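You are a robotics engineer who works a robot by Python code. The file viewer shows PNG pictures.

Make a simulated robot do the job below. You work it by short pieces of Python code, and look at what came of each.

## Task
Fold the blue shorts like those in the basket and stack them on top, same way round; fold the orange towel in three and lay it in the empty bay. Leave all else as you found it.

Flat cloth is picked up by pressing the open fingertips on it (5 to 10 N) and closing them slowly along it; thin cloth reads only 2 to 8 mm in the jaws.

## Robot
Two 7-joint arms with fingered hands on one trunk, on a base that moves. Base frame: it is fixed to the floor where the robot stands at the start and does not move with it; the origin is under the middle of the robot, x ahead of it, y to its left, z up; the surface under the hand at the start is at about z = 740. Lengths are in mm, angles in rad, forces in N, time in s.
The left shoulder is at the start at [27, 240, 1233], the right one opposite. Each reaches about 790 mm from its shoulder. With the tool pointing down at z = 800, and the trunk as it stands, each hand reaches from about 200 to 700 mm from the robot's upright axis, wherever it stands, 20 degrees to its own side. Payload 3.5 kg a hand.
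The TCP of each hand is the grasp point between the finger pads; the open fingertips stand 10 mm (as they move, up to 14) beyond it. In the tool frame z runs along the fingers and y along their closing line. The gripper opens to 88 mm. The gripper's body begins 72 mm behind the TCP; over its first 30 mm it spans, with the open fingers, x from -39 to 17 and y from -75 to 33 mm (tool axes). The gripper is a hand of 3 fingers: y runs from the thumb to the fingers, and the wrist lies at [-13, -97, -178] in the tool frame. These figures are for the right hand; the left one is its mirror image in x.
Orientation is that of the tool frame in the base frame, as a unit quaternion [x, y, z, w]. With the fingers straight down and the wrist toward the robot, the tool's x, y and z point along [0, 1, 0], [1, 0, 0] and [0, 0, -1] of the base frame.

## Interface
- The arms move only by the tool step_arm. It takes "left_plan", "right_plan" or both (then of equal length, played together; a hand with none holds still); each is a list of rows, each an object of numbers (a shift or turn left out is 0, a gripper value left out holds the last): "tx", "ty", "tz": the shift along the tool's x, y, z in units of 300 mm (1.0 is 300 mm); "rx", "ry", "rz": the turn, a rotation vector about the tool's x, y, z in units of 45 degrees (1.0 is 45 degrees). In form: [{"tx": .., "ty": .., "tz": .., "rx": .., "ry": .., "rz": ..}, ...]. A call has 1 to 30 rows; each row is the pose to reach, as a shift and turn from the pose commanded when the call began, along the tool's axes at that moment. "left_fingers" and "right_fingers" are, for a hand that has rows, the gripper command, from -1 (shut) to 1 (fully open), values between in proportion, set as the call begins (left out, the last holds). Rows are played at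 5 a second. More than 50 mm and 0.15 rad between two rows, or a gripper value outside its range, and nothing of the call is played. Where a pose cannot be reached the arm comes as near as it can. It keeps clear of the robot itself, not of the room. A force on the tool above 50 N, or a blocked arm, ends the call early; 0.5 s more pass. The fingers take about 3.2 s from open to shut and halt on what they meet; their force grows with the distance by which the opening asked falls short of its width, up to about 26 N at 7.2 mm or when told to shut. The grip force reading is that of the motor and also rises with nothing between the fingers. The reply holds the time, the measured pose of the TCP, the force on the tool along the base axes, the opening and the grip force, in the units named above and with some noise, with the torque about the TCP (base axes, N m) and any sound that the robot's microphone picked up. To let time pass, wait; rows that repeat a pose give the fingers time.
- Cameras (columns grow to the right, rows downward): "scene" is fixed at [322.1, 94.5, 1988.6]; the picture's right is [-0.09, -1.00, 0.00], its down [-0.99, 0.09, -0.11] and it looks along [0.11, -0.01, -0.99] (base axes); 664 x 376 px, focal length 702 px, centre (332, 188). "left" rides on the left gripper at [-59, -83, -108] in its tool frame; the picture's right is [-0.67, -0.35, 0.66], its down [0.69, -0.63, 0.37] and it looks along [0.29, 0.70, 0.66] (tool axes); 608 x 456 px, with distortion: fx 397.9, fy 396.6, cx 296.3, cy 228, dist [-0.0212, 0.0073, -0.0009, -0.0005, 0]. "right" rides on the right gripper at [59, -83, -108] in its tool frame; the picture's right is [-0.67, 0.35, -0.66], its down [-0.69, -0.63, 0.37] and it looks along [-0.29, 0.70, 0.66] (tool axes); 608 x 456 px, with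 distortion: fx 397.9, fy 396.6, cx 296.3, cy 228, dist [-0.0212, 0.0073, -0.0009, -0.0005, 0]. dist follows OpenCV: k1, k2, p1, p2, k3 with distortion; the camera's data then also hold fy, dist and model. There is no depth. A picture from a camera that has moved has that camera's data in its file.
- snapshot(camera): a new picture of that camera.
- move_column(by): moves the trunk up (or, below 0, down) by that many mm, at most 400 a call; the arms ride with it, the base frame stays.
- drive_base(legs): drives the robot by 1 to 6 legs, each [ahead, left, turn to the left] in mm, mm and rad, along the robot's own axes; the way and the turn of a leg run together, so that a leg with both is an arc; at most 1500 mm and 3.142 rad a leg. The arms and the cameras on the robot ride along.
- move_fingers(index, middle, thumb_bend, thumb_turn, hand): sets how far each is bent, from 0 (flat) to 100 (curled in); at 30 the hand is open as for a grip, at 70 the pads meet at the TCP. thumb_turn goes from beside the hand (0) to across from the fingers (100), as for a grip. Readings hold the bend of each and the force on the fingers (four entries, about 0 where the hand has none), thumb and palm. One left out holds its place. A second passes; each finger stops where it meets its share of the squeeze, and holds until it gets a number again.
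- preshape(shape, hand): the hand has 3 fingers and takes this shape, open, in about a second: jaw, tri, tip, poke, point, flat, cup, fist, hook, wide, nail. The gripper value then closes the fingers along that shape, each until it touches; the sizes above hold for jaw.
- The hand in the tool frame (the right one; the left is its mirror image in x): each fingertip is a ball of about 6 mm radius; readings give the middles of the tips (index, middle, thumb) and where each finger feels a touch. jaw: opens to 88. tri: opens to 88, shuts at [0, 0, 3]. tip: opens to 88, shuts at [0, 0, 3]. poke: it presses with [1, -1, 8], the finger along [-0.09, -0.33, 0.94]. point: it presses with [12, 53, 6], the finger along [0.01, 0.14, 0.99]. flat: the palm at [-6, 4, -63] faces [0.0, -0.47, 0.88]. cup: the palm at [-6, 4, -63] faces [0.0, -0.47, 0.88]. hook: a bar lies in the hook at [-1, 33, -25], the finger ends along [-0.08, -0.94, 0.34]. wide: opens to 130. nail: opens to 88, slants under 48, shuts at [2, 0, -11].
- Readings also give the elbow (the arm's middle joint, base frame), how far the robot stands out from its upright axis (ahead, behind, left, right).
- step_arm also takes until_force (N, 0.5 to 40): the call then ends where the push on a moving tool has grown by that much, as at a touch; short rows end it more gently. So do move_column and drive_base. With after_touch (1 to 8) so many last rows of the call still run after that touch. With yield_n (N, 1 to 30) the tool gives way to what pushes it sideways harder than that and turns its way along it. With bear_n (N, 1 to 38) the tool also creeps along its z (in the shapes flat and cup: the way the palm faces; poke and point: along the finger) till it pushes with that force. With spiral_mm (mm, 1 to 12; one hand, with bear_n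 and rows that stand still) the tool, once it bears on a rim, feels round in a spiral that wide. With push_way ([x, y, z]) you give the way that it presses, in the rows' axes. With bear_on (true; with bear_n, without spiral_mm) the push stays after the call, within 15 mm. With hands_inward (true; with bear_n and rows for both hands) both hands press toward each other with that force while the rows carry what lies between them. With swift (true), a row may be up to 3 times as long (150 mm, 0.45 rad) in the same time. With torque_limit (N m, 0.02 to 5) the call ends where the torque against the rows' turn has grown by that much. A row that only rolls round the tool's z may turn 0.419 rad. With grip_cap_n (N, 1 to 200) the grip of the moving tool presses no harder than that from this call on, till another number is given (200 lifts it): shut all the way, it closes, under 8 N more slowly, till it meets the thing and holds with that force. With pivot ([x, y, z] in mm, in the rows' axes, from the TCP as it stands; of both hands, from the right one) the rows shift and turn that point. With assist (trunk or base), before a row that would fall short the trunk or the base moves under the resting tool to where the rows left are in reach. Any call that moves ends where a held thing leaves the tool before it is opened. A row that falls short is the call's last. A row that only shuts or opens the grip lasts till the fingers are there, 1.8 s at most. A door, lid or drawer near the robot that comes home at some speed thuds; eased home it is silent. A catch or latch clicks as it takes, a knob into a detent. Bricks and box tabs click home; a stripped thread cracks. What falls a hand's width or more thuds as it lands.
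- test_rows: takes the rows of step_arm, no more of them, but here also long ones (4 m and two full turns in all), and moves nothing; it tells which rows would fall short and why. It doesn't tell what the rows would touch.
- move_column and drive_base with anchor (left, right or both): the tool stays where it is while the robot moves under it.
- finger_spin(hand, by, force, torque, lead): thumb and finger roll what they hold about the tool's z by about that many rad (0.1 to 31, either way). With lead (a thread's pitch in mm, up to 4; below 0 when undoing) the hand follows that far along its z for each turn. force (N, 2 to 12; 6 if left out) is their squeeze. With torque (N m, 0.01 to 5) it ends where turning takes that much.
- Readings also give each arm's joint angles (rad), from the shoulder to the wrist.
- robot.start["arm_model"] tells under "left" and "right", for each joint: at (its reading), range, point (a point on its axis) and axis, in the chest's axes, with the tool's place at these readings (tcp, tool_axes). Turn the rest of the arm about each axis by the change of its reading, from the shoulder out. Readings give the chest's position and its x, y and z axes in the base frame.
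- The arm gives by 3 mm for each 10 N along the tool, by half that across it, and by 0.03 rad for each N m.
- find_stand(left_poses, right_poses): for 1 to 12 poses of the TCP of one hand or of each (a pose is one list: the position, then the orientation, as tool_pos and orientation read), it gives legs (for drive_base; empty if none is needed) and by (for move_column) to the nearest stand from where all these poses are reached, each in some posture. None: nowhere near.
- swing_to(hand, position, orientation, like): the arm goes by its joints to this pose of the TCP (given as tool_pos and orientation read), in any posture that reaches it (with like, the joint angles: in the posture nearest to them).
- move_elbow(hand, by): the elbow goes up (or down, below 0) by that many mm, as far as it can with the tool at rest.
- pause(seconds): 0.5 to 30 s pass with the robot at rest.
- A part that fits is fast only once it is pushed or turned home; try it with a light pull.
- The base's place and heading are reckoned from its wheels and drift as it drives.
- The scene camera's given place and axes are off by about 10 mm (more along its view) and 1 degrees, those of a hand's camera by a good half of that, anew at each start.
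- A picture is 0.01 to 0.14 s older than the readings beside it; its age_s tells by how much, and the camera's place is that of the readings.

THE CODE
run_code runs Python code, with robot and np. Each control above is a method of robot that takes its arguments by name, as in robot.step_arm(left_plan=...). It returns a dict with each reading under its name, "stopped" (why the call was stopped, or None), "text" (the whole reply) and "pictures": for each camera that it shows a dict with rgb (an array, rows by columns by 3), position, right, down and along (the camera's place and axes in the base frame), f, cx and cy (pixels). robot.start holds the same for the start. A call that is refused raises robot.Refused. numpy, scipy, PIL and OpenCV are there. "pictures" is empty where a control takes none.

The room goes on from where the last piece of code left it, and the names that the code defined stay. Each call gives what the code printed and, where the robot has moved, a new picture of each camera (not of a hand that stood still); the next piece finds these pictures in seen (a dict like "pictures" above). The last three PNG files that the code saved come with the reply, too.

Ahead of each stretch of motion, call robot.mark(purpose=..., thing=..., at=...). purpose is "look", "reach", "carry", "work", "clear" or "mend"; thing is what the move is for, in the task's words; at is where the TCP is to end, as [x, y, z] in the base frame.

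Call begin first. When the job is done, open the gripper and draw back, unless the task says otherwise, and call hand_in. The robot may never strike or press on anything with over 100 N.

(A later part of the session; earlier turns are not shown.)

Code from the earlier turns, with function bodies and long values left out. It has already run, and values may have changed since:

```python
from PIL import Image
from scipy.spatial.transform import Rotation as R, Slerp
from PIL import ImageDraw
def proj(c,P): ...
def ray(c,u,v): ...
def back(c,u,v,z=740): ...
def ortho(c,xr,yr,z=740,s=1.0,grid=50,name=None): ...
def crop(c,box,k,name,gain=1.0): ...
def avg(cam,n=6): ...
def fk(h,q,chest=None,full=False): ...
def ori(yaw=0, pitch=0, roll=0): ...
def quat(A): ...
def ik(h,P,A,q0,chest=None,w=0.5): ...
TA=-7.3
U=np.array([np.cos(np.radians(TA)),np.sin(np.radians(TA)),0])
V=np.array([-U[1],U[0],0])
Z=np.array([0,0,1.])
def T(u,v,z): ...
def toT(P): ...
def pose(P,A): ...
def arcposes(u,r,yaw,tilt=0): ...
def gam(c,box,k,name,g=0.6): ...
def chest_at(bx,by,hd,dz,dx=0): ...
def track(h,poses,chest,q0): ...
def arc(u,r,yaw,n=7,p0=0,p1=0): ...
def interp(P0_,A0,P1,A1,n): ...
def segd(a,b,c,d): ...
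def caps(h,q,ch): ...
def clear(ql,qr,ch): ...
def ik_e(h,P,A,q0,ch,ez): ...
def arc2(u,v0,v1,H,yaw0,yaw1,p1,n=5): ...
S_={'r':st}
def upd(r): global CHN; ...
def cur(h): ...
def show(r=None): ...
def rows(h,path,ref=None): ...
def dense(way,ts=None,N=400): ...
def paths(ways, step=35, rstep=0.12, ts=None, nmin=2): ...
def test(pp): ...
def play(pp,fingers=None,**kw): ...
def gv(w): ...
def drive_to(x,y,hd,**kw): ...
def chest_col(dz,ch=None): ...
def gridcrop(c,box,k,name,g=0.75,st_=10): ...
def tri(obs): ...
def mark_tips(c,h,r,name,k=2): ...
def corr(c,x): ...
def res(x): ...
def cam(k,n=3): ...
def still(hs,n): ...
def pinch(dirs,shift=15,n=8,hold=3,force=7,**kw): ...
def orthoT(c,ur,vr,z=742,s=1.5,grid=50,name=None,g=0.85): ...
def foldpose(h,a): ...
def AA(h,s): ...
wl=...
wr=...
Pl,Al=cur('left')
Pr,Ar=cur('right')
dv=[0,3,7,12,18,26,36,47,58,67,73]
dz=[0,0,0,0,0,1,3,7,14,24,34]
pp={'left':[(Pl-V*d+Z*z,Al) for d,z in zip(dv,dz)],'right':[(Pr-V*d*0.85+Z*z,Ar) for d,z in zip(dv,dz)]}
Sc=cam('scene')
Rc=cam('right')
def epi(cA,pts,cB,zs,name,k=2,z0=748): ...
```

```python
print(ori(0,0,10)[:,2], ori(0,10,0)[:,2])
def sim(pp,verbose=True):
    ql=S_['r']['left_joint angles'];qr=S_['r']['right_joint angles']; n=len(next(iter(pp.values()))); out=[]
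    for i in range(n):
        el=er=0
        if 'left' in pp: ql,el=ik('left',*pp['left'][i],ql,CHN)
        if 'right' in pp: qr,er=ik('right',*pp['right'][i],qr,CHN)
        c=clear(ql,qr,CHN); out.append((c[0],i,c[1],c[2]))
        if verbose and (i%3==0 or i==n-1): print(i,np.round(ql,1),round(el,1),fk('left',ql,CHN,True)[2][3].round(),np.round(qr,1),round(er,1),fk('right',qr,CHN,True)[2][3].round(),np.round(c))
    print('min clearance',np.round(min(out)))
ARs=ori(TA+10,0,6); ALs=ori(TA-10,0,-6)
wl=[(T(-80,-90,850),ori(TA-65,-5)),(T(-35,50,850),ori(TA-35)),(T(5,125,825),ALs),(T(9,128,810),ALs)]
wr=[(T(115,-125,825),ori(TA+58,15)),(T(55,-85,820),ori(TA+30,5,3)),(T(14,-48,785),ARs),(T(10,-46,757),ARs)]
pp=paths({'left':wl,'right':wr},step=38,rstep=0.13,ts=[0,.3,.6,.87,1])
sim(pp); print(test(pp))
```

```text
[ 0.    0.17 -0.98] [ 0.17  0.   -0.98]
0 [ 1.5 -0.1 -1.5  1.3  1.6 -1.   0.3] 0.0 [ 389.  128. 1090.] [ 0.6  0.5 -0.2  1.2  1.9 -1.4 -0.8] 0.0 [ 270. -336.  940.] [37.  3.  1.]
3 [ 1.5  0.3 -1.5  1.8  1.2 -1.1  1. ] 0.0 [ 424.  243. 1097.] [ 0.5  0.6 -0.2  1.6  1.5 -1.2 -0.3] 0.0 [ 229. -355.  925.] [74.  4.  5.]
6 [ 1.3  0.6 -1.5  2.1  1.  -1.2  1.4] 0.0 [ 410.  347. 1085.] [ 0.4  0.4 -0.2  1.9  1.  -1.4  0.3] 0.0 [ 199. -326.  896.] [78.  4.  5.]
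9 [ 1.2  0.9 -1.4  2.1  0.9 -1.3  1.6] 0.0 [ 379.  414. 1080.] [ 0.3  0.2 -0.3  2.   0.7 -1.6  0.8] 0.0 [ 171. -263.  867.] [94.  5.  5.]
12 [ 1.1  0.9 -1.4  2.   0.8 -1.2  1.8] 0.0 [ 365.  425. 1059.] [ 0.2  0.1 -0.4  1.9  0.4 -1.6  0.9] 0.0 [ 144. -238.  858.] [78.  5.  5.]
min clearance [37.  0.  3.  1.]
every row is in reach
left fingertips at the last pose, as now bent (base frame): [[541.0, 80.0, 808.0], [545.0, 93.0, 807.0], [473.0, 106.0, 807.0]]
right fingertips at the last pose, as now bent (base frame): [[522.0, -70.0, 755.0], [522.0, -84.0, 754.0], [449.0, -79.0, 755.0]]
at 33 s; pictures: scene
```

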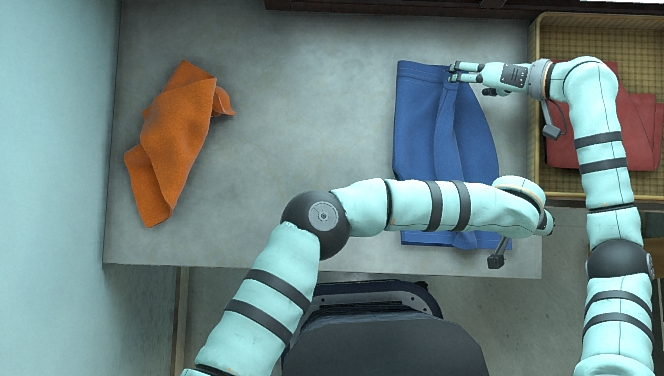

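```python
def wall_margin(e): return 538-e@V-60
def joint_path(h,P,A,like):
    q1,e=ik(h,P,A,np.array(like),CHN); q0=np.array(S_['r'][h+'_joint angles']); print('q1',q1,'err',e)
    oh='right' if h=='left' else 'left'
    for s in np.linspace(0,1,9):
        q=q0+(q1-q0)*s; p,a,pts=fk(h,q,CHN,True)
        c=clear(q,S_['r'][oh+'_joint angles'],CHN) if h=='left' else clear(S_['r'][oh+'_joint angles'],q,CHN)
        print(round(s,2),toT(p).round(),a[:,2],'elbow',pts[3].round(),'wall',round(wall_margin(pts[3])),np.round(c))
    return q1
q1=joint_path('left',T(9,128,825),ALs,[0.3,0.1,-0.4,2.0,0.6,-1.7,0.8])
```

```text
q1 [ 0.34  0.09 -0.32  2.01  0.69 -1.82  0.82] err 0.00038735924829807523
0.0 [ -99. -202.  815.] [ 0.03  0.23 -0.97] elbow [ 376.  110. 1085.] wall 321 [24.  3.  1.]
0.12 [-120. -208.  827.] [-0.05  0.16 -0.99] elbow [ 374.  129. 1051.] wall 302 [24.  3.  1.]
0.25 [-121. -208.  845.] [-0.1   0.07 -0.99] elbow [ 366.  150. 1018.] wall 283 [28.  4.  1.]
0.38 [-105. -197.  862.] [-0.14 -0.03 -0.99] elbow [352. 171. 985.] wall 264 [41.  4.  1.]
0.5 [ -76. -170.  873.] [-0.14 -0.11 -0.98] elbow [333. 193. 954.] wall 244 [68.  4.  1.]
0.62 [ -40. -124.  875.] [-0.12 -0.17 -0.98] elbow [308. 215. 926.] wall 226 [95.  4.  5.]
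0.75 [ -8. -58. 866.] [-0.08 -0.19 -0.98] elbow [278. 237. 901.] wall 207 [120.   4.   4.]
0.88 [ 11.  27. 848.] [-0.05 -0.17 -0.98] elbow [243. 259. 881.] wall 190 [157.   4.   4.]
1.0 [  9. 128. 825.] [-0.03 -0.1  -0.99] elbow [204. 280. 867.] wall 175 [238.   4.   4.]
at 33 s; pictures: none, as the robot has not moved
```

```python
robot.mark(purpose='reach',thing='blue shorts',at=T(9,100,820).tolist())
r=upd(robot.swing_to(hand='left',position=T(9,100,820).tolist(),orientation=quat(ALs),like=q1.tolist())); show()
orthoT(cam('scene'),(-200,300),(-320,150),s=2,name='a.png',z=748)
if not r['stopped']:
    robot.mark(purpose='reach',thing='blue shorts',at=T(10,-46,757).tolist())
    pp=paths({'right':wr},step=38,rstep=0.13,ts=[0,.3,.6,.87,1]); print(test(pp))
    r=play(pp,fingers={'right':gv(74)}); show()
```

```text
t 35.0 stopped None base [52.1, 36.0, -0.037] chest [61.7, 34.0, 1160.2] trunk [-237.0, 218.0]
  left [505.1, 67.7, 819.3] T [ 10. 100. 819.] F [-0.4, -1.7, 0.3] w 60.8 gf 0.2 ff [0.0, 0.1, 0.0, 0.1, 0.0, 0.0] elb [237.0, 317.0, 883.0] q [0.449, 0.251, -0.531, 1.972, 0.724, -1.761, 1.08]
  right [613.3, -174.6, 804.3] T [ 148. -126.  804.] F [2.3, -1.5, 0.2] w 60.8 gf 0.0 ff [0.1, 0.0, 0.1, 0.0, 0.0, 0.1] elb [275.0, -330.0, 944.0] q [0.66, 0.499, -0.15, 1.115, 1.965, -1.428, -0.908]
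every row is in reach
right fingertips at the last pose, as now bent (base frame): [[522.0, -71.0, 755.0], [522.0, -85.0, 754.0], [449.0, -79.0, 755.0]]
t 37.9 stopped None base [52.1, 35.9, -0.037] chest [60.8, 34.7, 1160.0] trunk [-237.0, 218.0]
  left [504.1, 67.9, 819.8] T [  9. 100. 820.] F [-0.1, -1.4, -0.1] w 60.8 gf 0.0 ff [0.0, 0.0, 0.0, 0.0, 0.1, 0.0] elb [237.0, 317.0, 883.0] q [0.449, 0.251, -0.531, 1.972, 0.726, -1.765, 1.082]
  right [485.3, -77.3, 757.5] T [  8. -46. 758.] F [2.4, 0.9, 0.5] w 74.5 gf 0.1 ff [0.1, 0.0, 0.0, 0.0, 0.0, 0.0] elb [151.0, -260.0, 864.0] q [0.239, 0.225, -0.464, 1.939, 0.483, -1.555, 1.011]
at 38 s; pictures: scene, right, left, a.png
```

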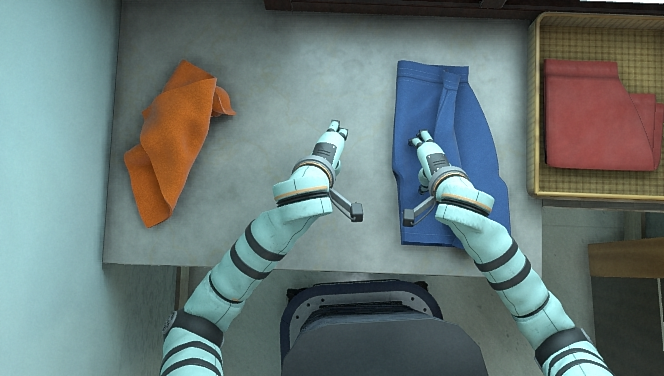

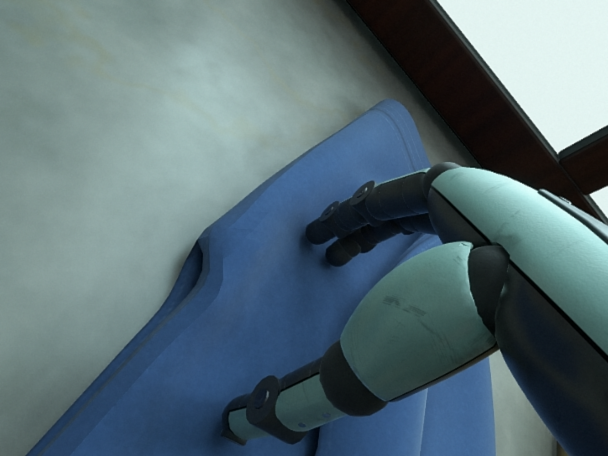

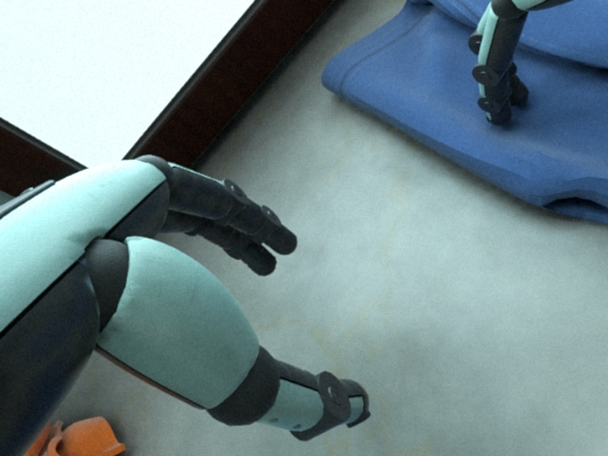

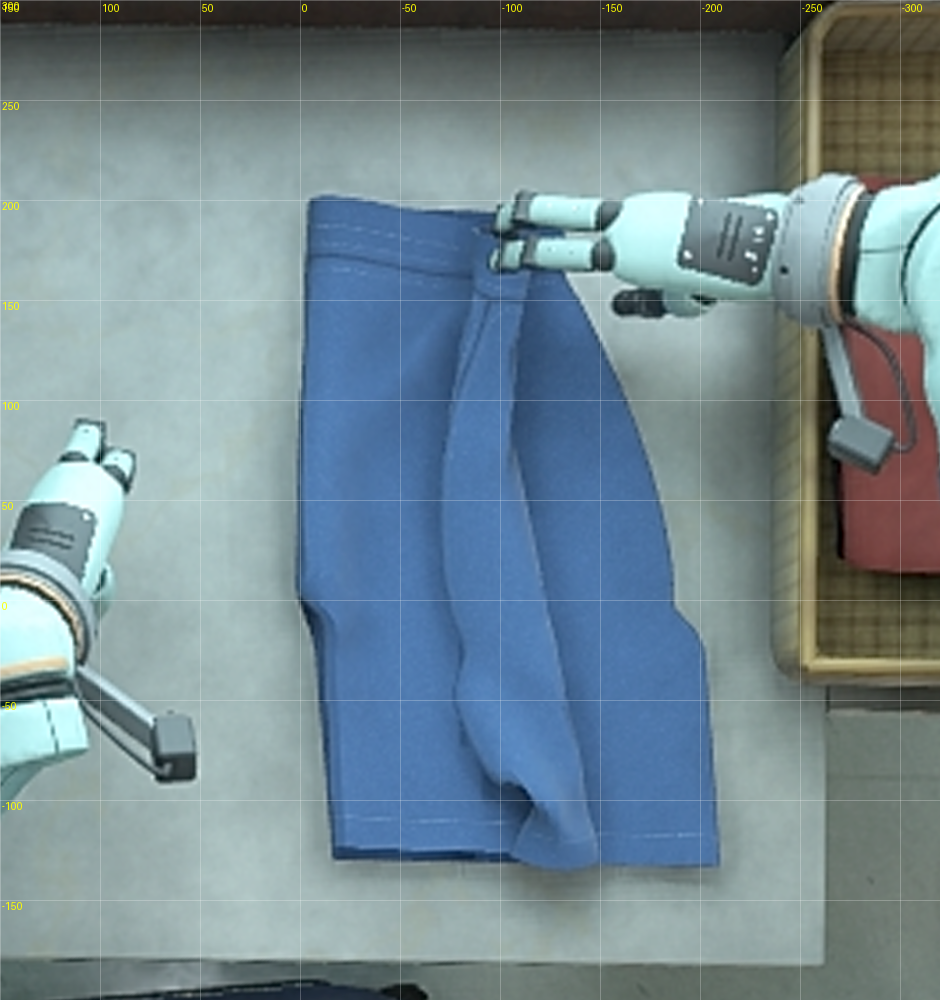

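```python
robot.mark(purpose='work',thing='blue shorts',at=T(9,-165,760).tolist())
pp=paths({'right':[(T(9,-110,757),ARs),(T(9,-165,760),ARs)]},step=14)
r=play(pp); show()
orthoT(cam('scene'),(-200,300),(-320,150),s=2,name='a.png',z=748)
```

```text
t 40.2 stopped None base [52.1, 36.0, -0.037] chest [60.6, 34.2, 1160.0] trunk [-237.0, 218.0]
  left [504.0, 67.6, 819.8] T [  9. 100. 820.] F [0.0, -1.3, -0.2] w 60.8 gf 0.0 ff [0.0, 0.0, 0.0, 0.0, 0.1, 0.0] elb [237.0, 317.0, 883.0] q [0.449, 0.251, -0.531, 1.972, 0.726, -1.765, 1.08]
  right [471.5, -195.5, 760.5] T [  10. -165.  760.] F [0.1, 1.1, -0.6] w 74.5 gf 0.1 ff [0.1, 0.1, 0.0, 0.0, 0.1, 0.0] elb [114.0, -339.0, 885.0] q [0.115, 0.48, -0.267, 2.033, 0.719, -1.44, 0.853]
at 40 s; pictures: scene, right, a.png
```

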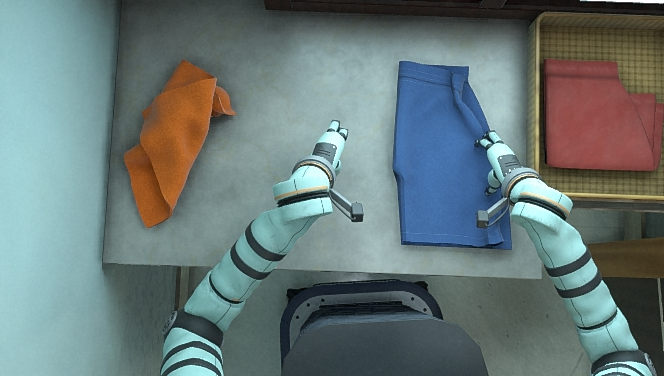

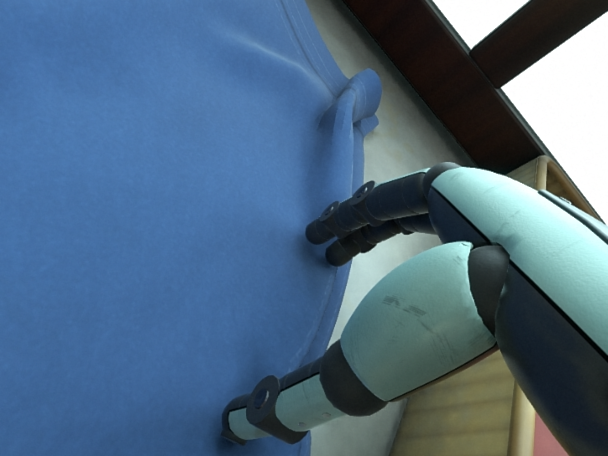

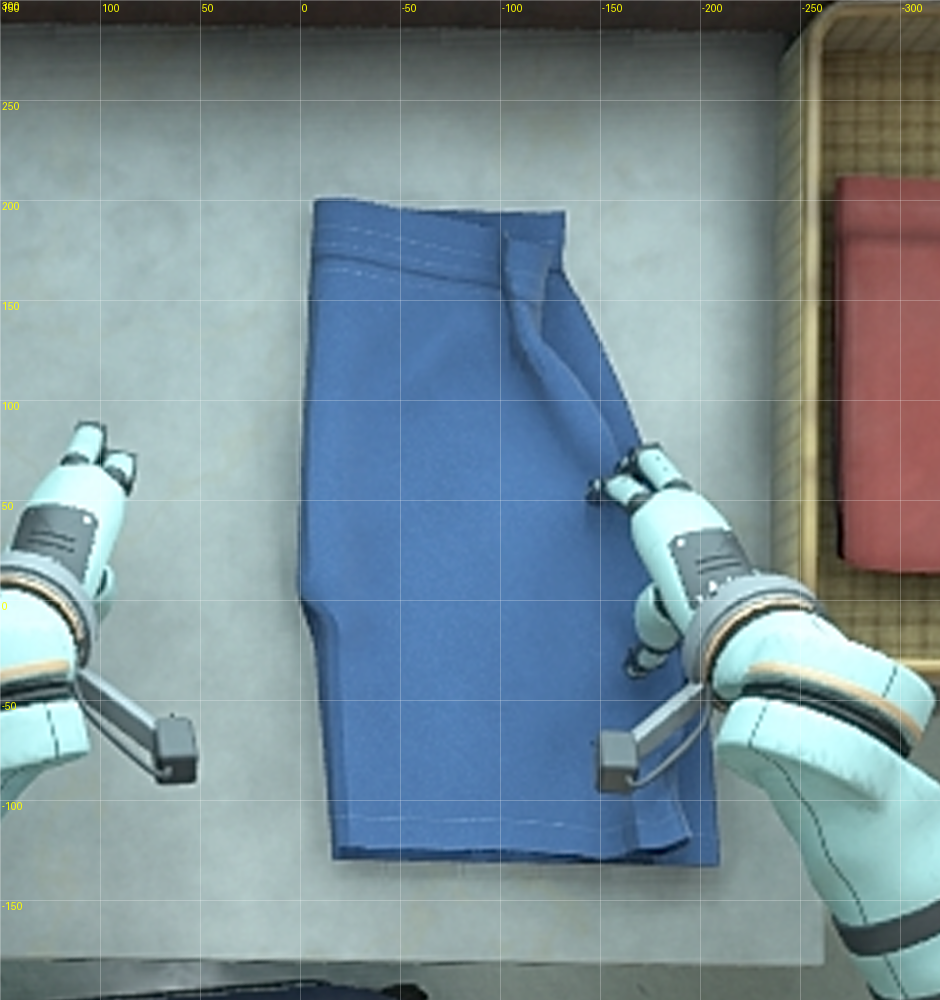

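```python
robot.mark(purpose='work',thing='blue shorts',at=T(124,-152,758).tolist())
pp=paths({'right':[(T(25,-152,776),ARs),(T(105,-95,778),ARs),(T(122,-84,758),ARs)]},step=30)
r=play(pp)
pp=paths({'right':[(T(123,-120,757),ARs),(T(124,-152,757),ARs)]},step=13)
r=play(pp); show()
orthoT(cam('scene'),(-200,300),(-320,150),s=2,name='a.png',z=748)
```

```text
t 43.8 stopped None base [52.1, 36.0, -0.037] chest [61.0, 34.6, 1160.2] trunk [-237.0, 218.0]
  left [504.1, 67.8, 819.8] T [  9. 100. 820.] F [0.0, -1.5, 0.0] w 60.8 gf 0.0 ff [0.1, 0.0, 0.0, 0.0, 0.1, 0.0] elb [236.0, 317.0, 883.0] q [0.447, 0.251, -0.531, 1.974, 0.724, -1.765, 1.08]
  right [586.4, -196.5, 756.8] T [ 124. -151.  757.] F [1.6, 0.2, 1.6] w 74.3 gf 0.1 ff [0.1, 0.0, 0.0, 0.1, 0.0, 0.0] elb [217.0, -324.0, 905.0] q [0.45, 0.456, -0.298, 1.602, 0.759, -1.307, 0.756]
at 44 s; pictures: scene, right, a.png
```

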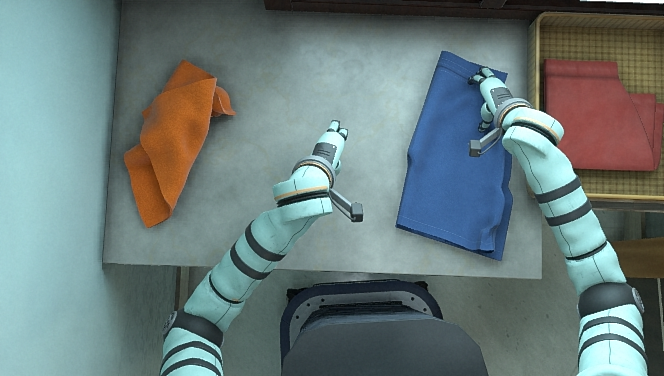

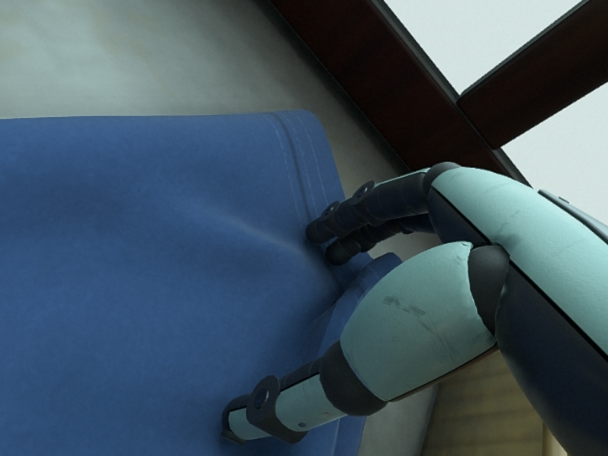

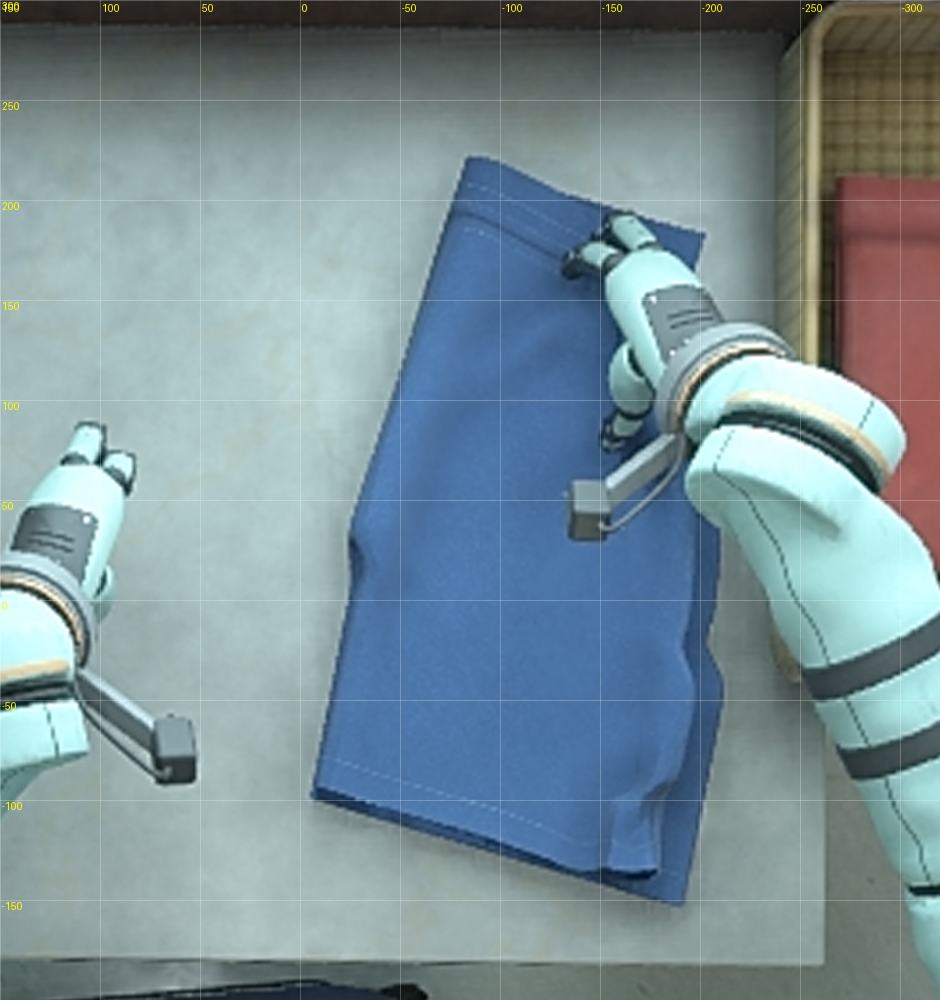

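```python
SA=-15.5
ALs=ori(TA+SA-10,0,-6)
pp=paths({'left':[(T(26,-45,792),ALs),(T(29,-62,760),ALs)]},step=32)
print(test(pp))
robot.mark(purpose='mend',thing='blue shorts',at=T(29,-62,755).tolist())
r=play(pp,fingers={'left':gv(74)}); show()
r=play(still(('left',),6),bear_n=7,bear_on=True); show()
orthoT(cam('scene'),(-200,300),(-320,150),s=2,name='a.png',z=748)
```

```text
every row is in reach
left fingertips at the last pose, as now bent (base frame): [[531.0, -120.0, 758.0], [539.0, -108.0, 757.0], [473.0, -76.0, 757.0]]
t 45.5 stopped None base [52.1, 36.0, -0.037] chest [61.5, 33.9, 1160.0] trunk [-237.0, 218.0]
  left [504.0, -96.3, 760.5] T [ 29. -63. 760.] F [0.2, 0.4, 1.5] w 74.1 gf 0.0 ff [0.0, 0.1, 0.0, 0.1, 0.0, 0.0] elb [319.0, 245.0, 932.0] q [0.822, 0.122, -0.972, 1.431, 0.67, -1.299, 1.093]
  right [586.2, -197.3, 756.9] T [ 124. -152.  757.] F [1.7, 0.4, 1.2] w 73.9 gf 0.0 ff [0.0, 0.0, 0.0, 0.1, 0.0, 0.1] elb [217.0, -324.0, 905.0] q [0.449, 0.457, -0.297, 1.606, 0.761, -1.311, 0.757]
t 46.9 stopped None base [52.1, 36.0, -0.037] chest [61.3, 34.1, 1160.0] trunk [-237.0, 218.0]
  left [503.6, -96.7, 754.7] T [ 29. -63. 755.] F [0.7, -0.3, 2.7] w 74.2 gf 0.0 ff [0.0, 0.0, 0.0, 0.0, 0.0, 0.0] elb [318.0, 245.0, 931.0] q [0.817, 0.119, -0.977, 1.415, 0.656, -1.276, 1.087]
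  right [586.2, -197.1, 757.1] T [ 124. -152.  757.] F [1.5, 0.5, 1.5] w 74.8 gf 0.1 ff [0.1, 0.1, 0.0, 0.1, 0.1, 0.0] elb [217.0, -324.0, 905.0] q [0.449, 0.457, -0.297, 1.606, 0.761, -1.311, 0.757]
at 47 s; pictures: scene, left, a.png
```

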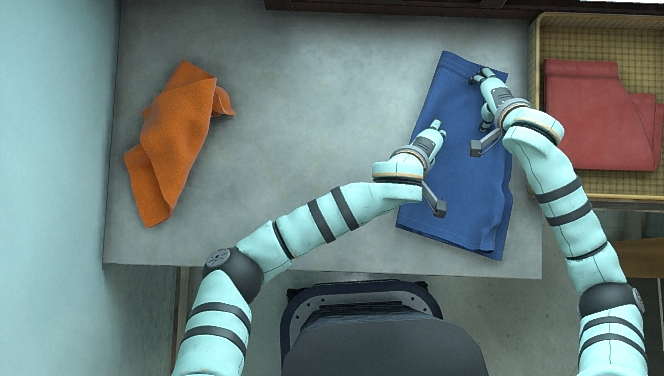

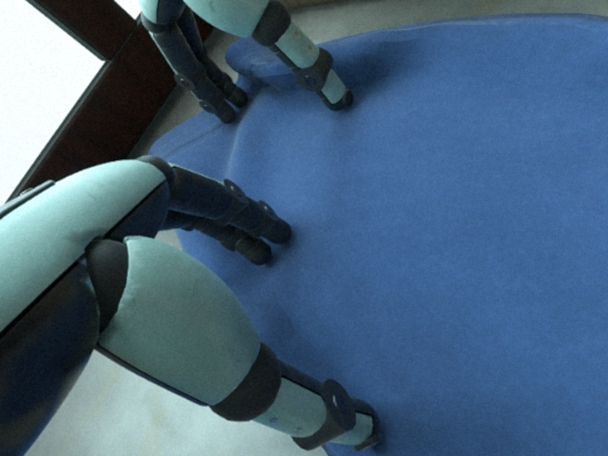

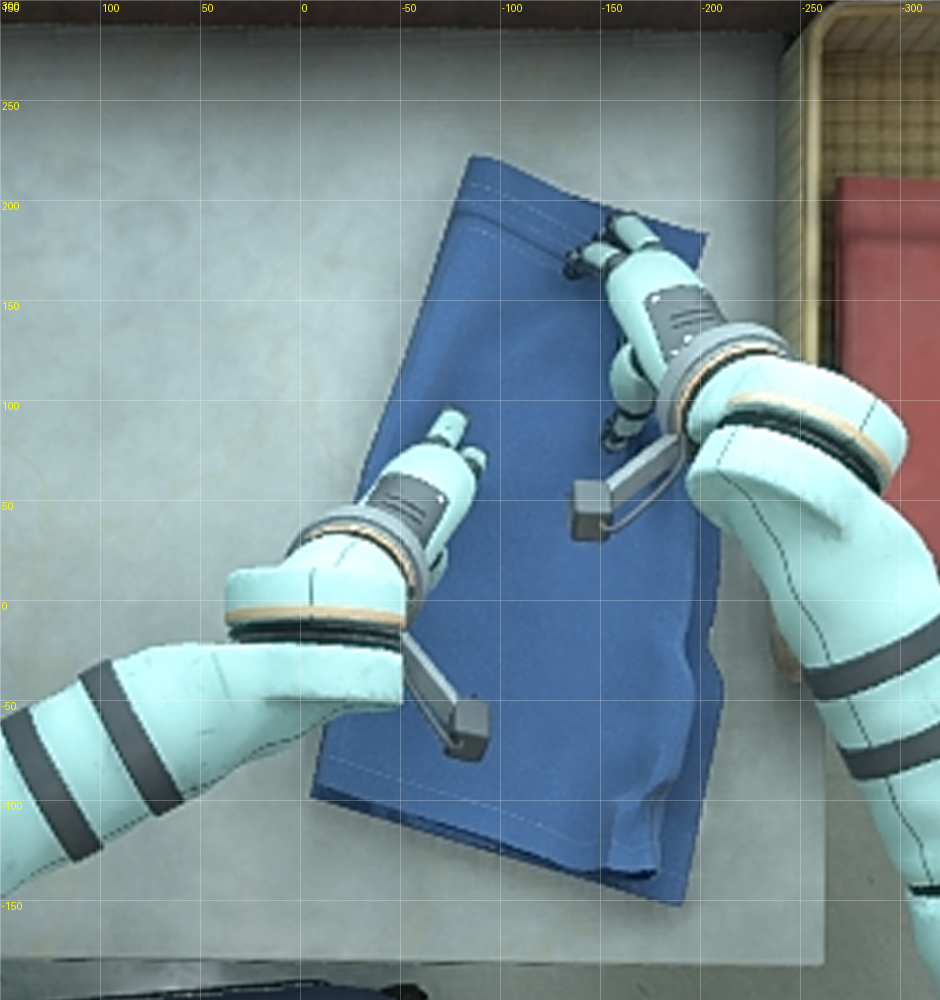

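```python
robot.mark(purpose='work',thing='blue shorts',at=T(114,-196,759).tolist())
pp=paths({'right':[(T(120,-170,758.5),ori(TA+6,0,3)),(T(114,-196,759),ori(TA+2,0,0))]},step=10)
print(test(pp))
r=play(pp); show()
orthoT(cam('scene'),(-200,300),(-320,150),s=2,name='a.png',z=748)
```

```text
every row is in reach
right fingertips at the last pose, as now bent (base frame): [[615.0, -238.0, 756.0], [613.0, -253.0, 756.0], [528.0, -235.0, 756.0]]
t 48.5 stopped None base [52.1, 36.0, -0.037] chest [60.9, 34.1, 1160.0] trunk [-237.0, 218.0]
  left [503.4, -97.0, 753.7] T [ 29. -63. 754.] F [1.4, 0.1, 6.4] w 74.8 gf 0.1 ff [0.0, 0.1, 0.1, 0.1, 0.0, 0.0] elb [317.0, 245.0, 930.0] q [0.813, 0.117, -0.979, 1.414, 0.648, -1.267, 1.086]
  right [570.5, -239.5, 758.8] T [ 114. -196.  759.] F [3.2, 3.0, 0.1] w 74.5 gf 0.1 ff [0.0, 0.1, 0.0, 0.0, 0.0, 0.1] elb [200.0, -331.0, 901.0] q [0.391, 0.469, -0.258, 1.682, 0.648, -1.429, 0.888]
at 49 s; pictures: scene, right, a.png
```

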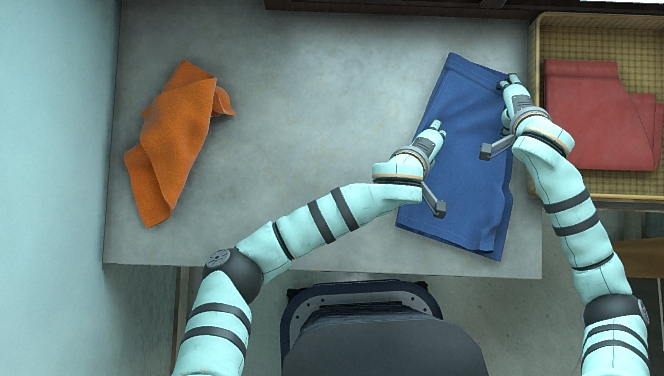

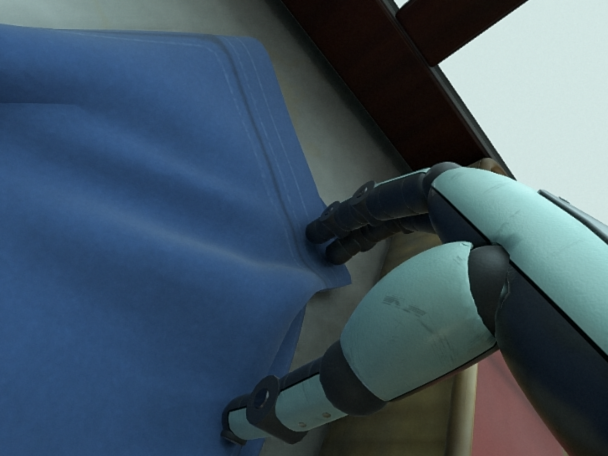

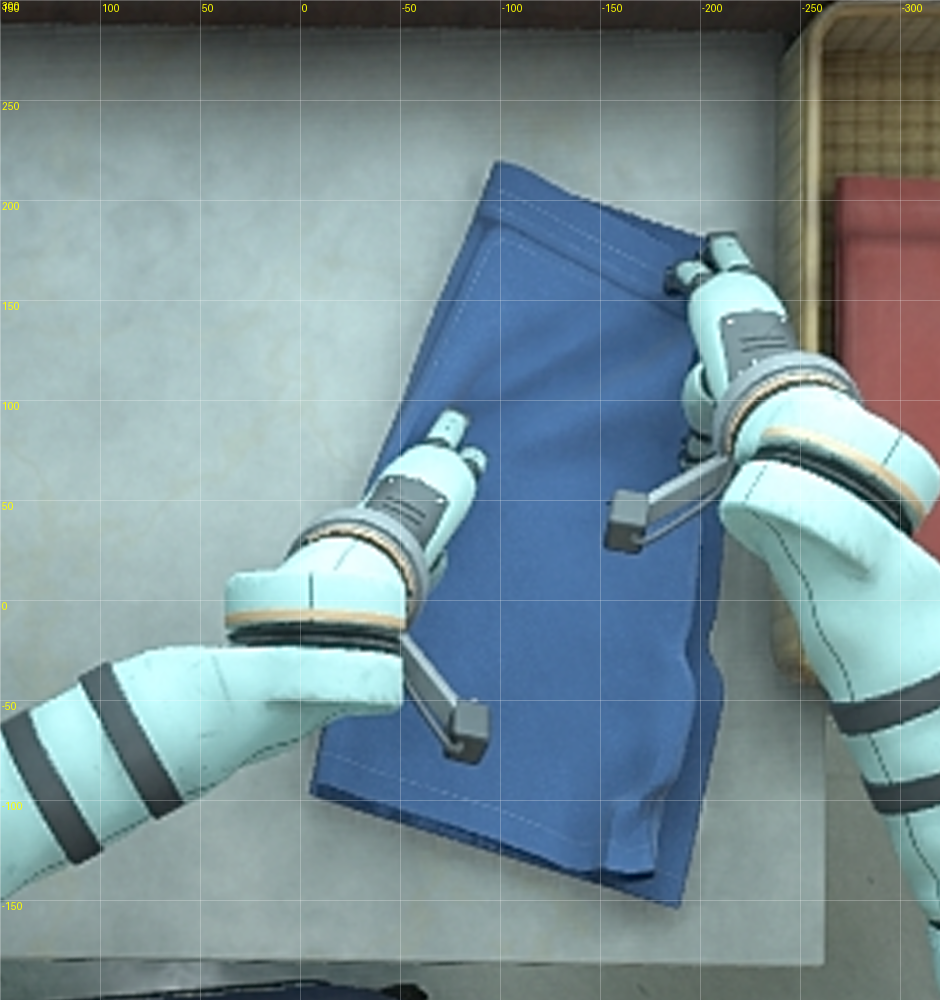

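```python
ARs=ori(TA+SA+11,0,7)
pp=paths({'right':[(T(110,-194,778),ori(TA+1,0,1)),(T(20,-177,782),ARs),(T(-2,-175,762),ARs)]},step=30)
print(test(pp)); sim(pp,False)
robot.mark(purpose='reach',thing='blue shorts',at=T(-2,-175,755).tolist())
r=play(pp); show()
orthoT(cam('scene'),(-200,300),(-320,150),s=2,name='a.png',z=748)
```

```text
every row is in reach
right fingertips at the last pose, as now bent (base frame): [[503.0, -207.0, 760.0], [500.0, -221.0, 758.0], [416.0, -195.0, 760.0]]
min clearance [11.  5.  5.  5.]
t 50.2 stopped None base [52.1, 36.0, -0.037] chest [60.1, 34.1, 1160.1] trunk [-237.0, 218.0]
  left [503.2, -97.2, 753.6] T [ 29. -64. 754.] F [1.7, 0.2, 7.8] w 75.0 gf 0.0 ff [0.1, 0.0, 0.1, 0.1, 0.1, 0.0] elb [317.0, 245.0, 930.0] q [0.815, 0.117, -0.981, 1.412, 0.646, -1.264, 1.084]
  right [459.1, -203.7, 762.9] T [  -2. -175.  763.] F [2.0, 0.2, -0.1] w 74.3 gf 0.1 ff [0.0, 0.0, 0.0, 0.0, 0.1, 0.1] elb [95.0, -316.0, 874.0] q [0.058, 0.394, -0.248, 2.096, 0.562, -1.552, 1.093]
at 50 s; pictures: scene, right, a.png
```

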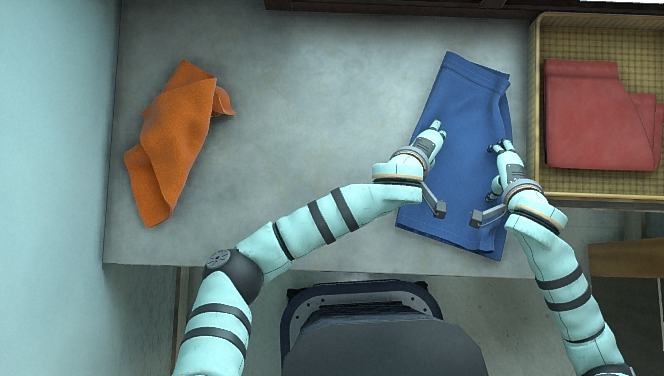

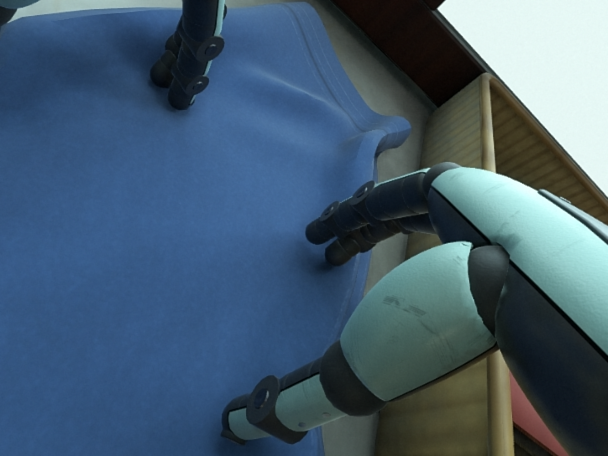

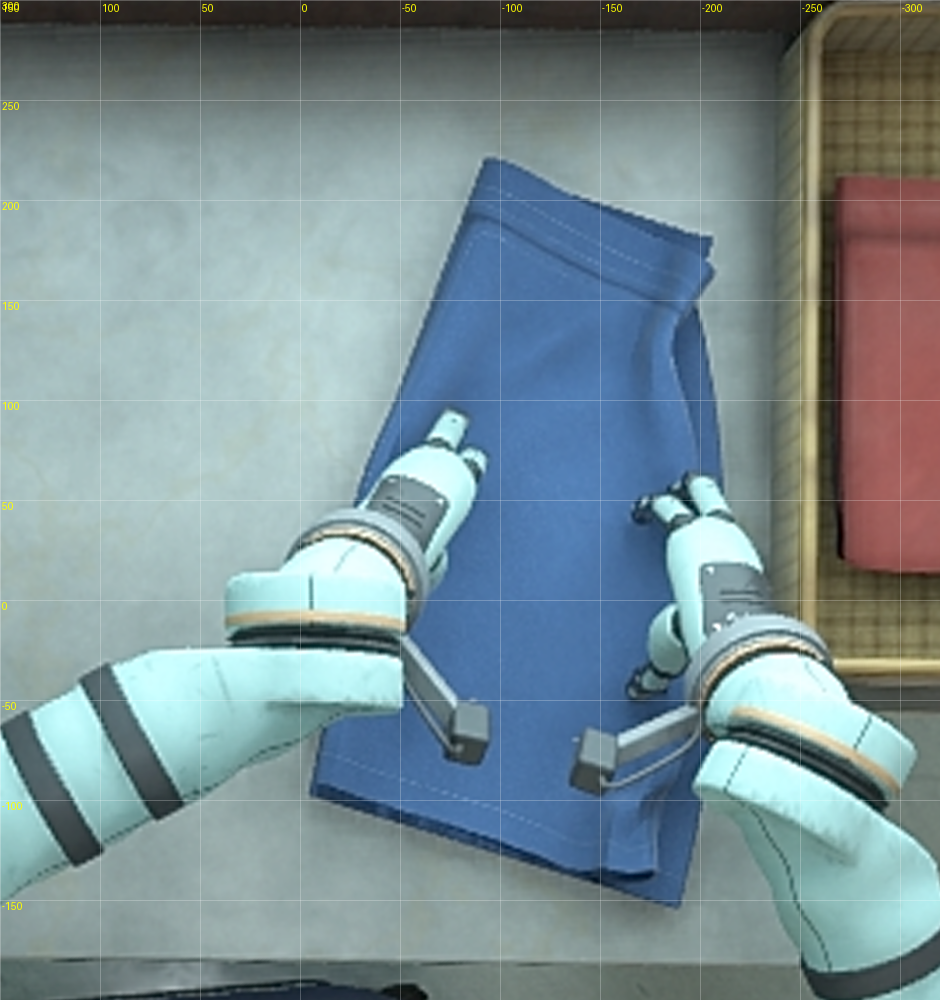

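```python
robot.mark(purpose='work',thing='blue shorts',at=T(-2,-175,754).tolist())
Pr,Ar=cur('right')
r=play({'right':[(T(-2,-175,757),Ar),(T(-2,-175,754.5),Ar)]+[(T(-2,-175,754.5),Ar)]*3},bear_n=8); show()
r=pinch({'left':0,'right':0},shift=0,n=14,hold=2,force=8); show()
print([l for l in r['text'].split('\n') if 'touch' in l or 'tips' in l])
orthoT(cam('scene'),(-200,300),(-320,150),s=2,name='a.png',z=748)
```

```text
t 51.7 stopped None base [52.1, 36.0, -0.037] chest [59.0, 34.5, 1160.1] trunk [-237.0, 218.0]
  left [502.6, -96.9, 753.7] T [ 28. -63. 754.] F [3.1, -1.1, 7.0] w 74.6 gf 0.0 ff [0.1, 0.0, 0.0, 0.0, 0.0, 0.1] elb [317.0, 244.0, 930.0] q [0.813, 0.117, -0.981, 1.408, 0.646, -1.262, 1.084]
  right [458.6, -203.8, 753.4] T [  -2. -175.  753.] F [-1.6, -1.7, 8.3] w 74.2 gf 0.0 ff [0.0, 0.0, 0.0, 0.1, 0.1, 0.1] elb [91.0, -316.0, 874.0] q [0.047, 0.398, -0.262, 2.07, 0.524, -1.496, 1.08]
t 58.4 stopped None base [52.1, 36.0, -0.037] chest [59.3, 34.7, 1160.1] trunk [-237.0, 218.0]
  left [502.5, -97.8, 753.4] T [ 28. -64. 753.] F [0.1, -1.4, 8.4] w 1.7 gf 26.2 ff [0.0, 0.0, 0.1, 0.0, 0.1, 0.0] elb [317.0, 243.0, 931.0] q [0.817, 0.112, -0.977, 1.403, 0.651, -1.265, 1.082]
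  right [458.7, -202.3, 753.2] T [  -2. -173.  753.] F [1.1, 0.5, 7.9] w 3.2 gf 26.0 ff [0.0, 0.0, 0.0, 0.0, 0.0, 0.0] elb [93.0, -315.0, 874.0] q [0.051, 0.393, -0.26, 2.068, 0.534, -1.506, 1.082]
['left_fingertips: [[-5.9, 0.3, 3.6], [8.8, 4.2, 1.4], [0.5, -14.2, 2.2]]', 'right_fingertips: [[5.6, 2.8, 3.4], [-9.9, 7.1, 2.9], [-0.8, -11.5, 1.7]]']
at 58 s; pictures: scene, right, left, a.png
```

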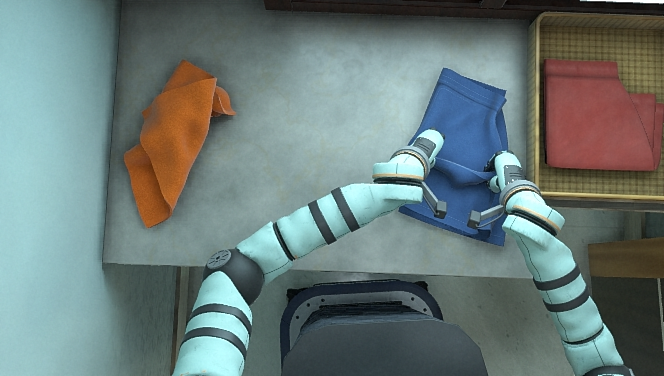

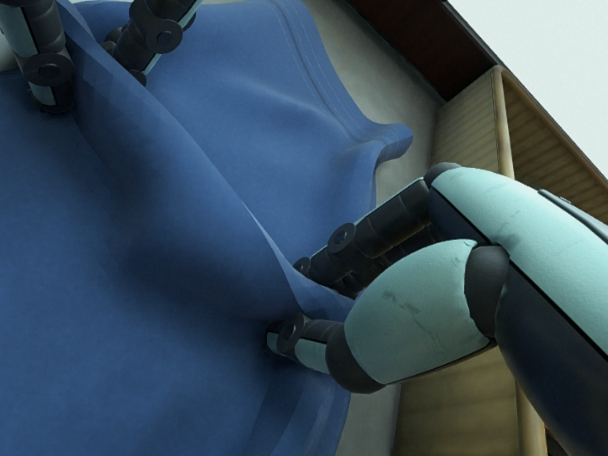

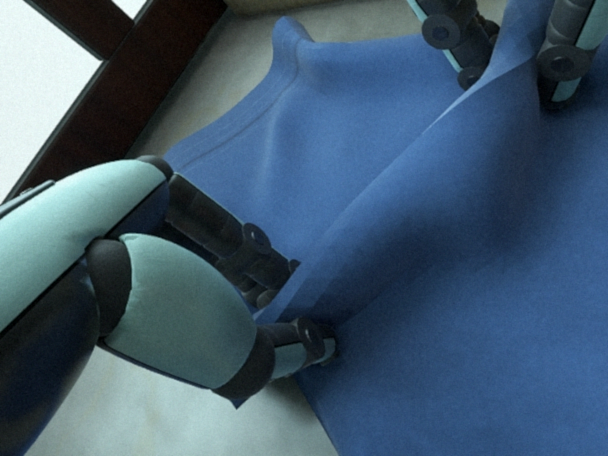

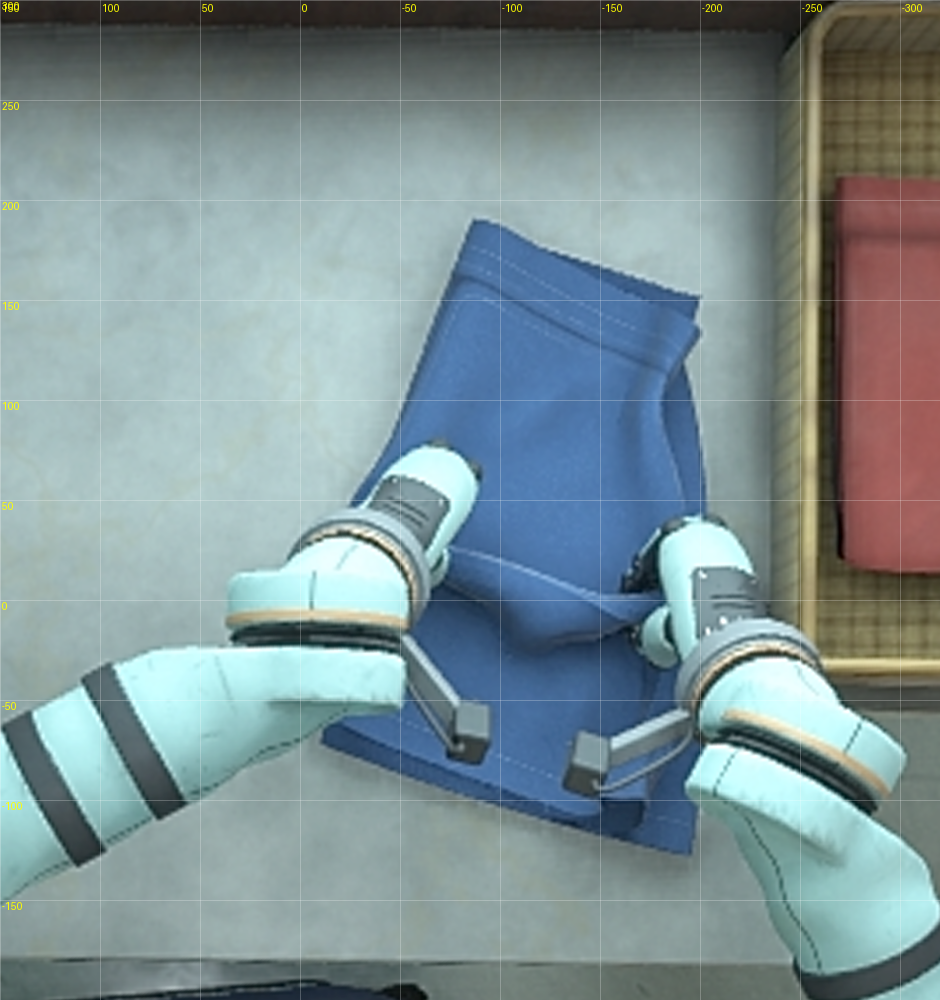

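```python
G0={h:cur(h) for h in ('left','right')}
C0=(G0['left'][0]+G0['right'][0])/2
dl=G0['left'][0]-G0['right'][0]; ang0=np.degrees(np.arctan2(-(dl@U),dl@V)); print('pair',toT(C0),ang0,np.linalg.norm(dl))
def pair(u,v,z,yaw,pitch,spread=0):
    Rm=R.from_rotvec(Z*np.radians(yaw)).as_matrix()@R.from_rotvec(-V*np.radians(pitch)).as_matrix()@R.from_rotvec(-Z*np.radians(ang0)).as_matrix()
    return {h:(T(u,v,z)+Rm@(P-C0)*(1+spread/np.linalg.norm(dl)),Rm@A) for h,(P,A) in G0.items()}
def pairpath(ws,**kw):
    pw=[pair(*w) for w in ws]
    return paths({h:[p[h] for p in pw] for h in ('left','right')},ts=np.linspace(0,1,len(ws)+1),**kw)
c=toT(C0)
pp=pairpath([(c[0],c[1],800,ang0+1,2),(c[0]+8,c[1]+2,880,ang0*.6,10),(c[0]+25,c[1],975,0,20)],step=24)
print(test(pp)); sim(pp)
orthoT(cam('scene'),(-100,320),(-520,-200),s=3,name='b.png',z=768,grid=25)
```

```text
pair [  13.01 -118.86  753.3 ] -15.440446519162021 113.30811974435021
every row is in reach
left fingertips at the last pose, as now bent (base frame): [[513.0, -103.0, 970.0], [520.0, -89.0, 973.0], [501.0, -93.0, 966.0]]
right fingertips at the last pose, as now bent (base frame): [[502.0, -204.0, 968.0], [507.0, -220.0, 971.0], [488.0, -211.0, 965.0]]
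0 [ 0.8  0.1 -1.   1.4  0.7 -1.3  1.1] 0.0 [317. 244. 931.] [ 0.1  0.4 -0.3  2.1  0.6 -1.5  1.1] 0.0 [  95. -316.  874.] [9. 5. 5.]
3 [ 0.8  0.1 -0.9  1.6  0.6 -1.5  1.2] 0.0 [320. 247. 933.] [ 0.1  0.4 -0.2  2.3  0.7 -1.7  1.1] 0.0 [ 109. -322.  877.] [9. 5. 5.]
6 [ 0.8  0.1 -0.8  1.8  0.6 -1.7  1.3] 0.0 [322. 235. 936.] [ 0.2  0.5 -0.1  2.4  0.8 -1.8  1.1] 0.0 [ 138. -334.  885.] [9. 5. 5.]
9 [ 0.9 -0.  -0.8  1.9  0.5 -1.9  1.4] 0.0 [324. 207. 945.] [ 0.3  0.5 -0.   2.4  1.  -1.8  1. ] 0.0 [ 174. -355.  905.] [9. 5. 5.]
10 [ 0.9 -0.  -0.8  1.9  0.5 -2.   1.4] 0.0 [325. 201. 947.] [ 0.3  0.5 -0.   2.4  1.  -1.8  1. ] 0.0 [ 180. -358.  909.] [9. 5. 5.]
min clearance [9. 7. 5. 5.]
at 58 s; pictures: scene, b.png
```

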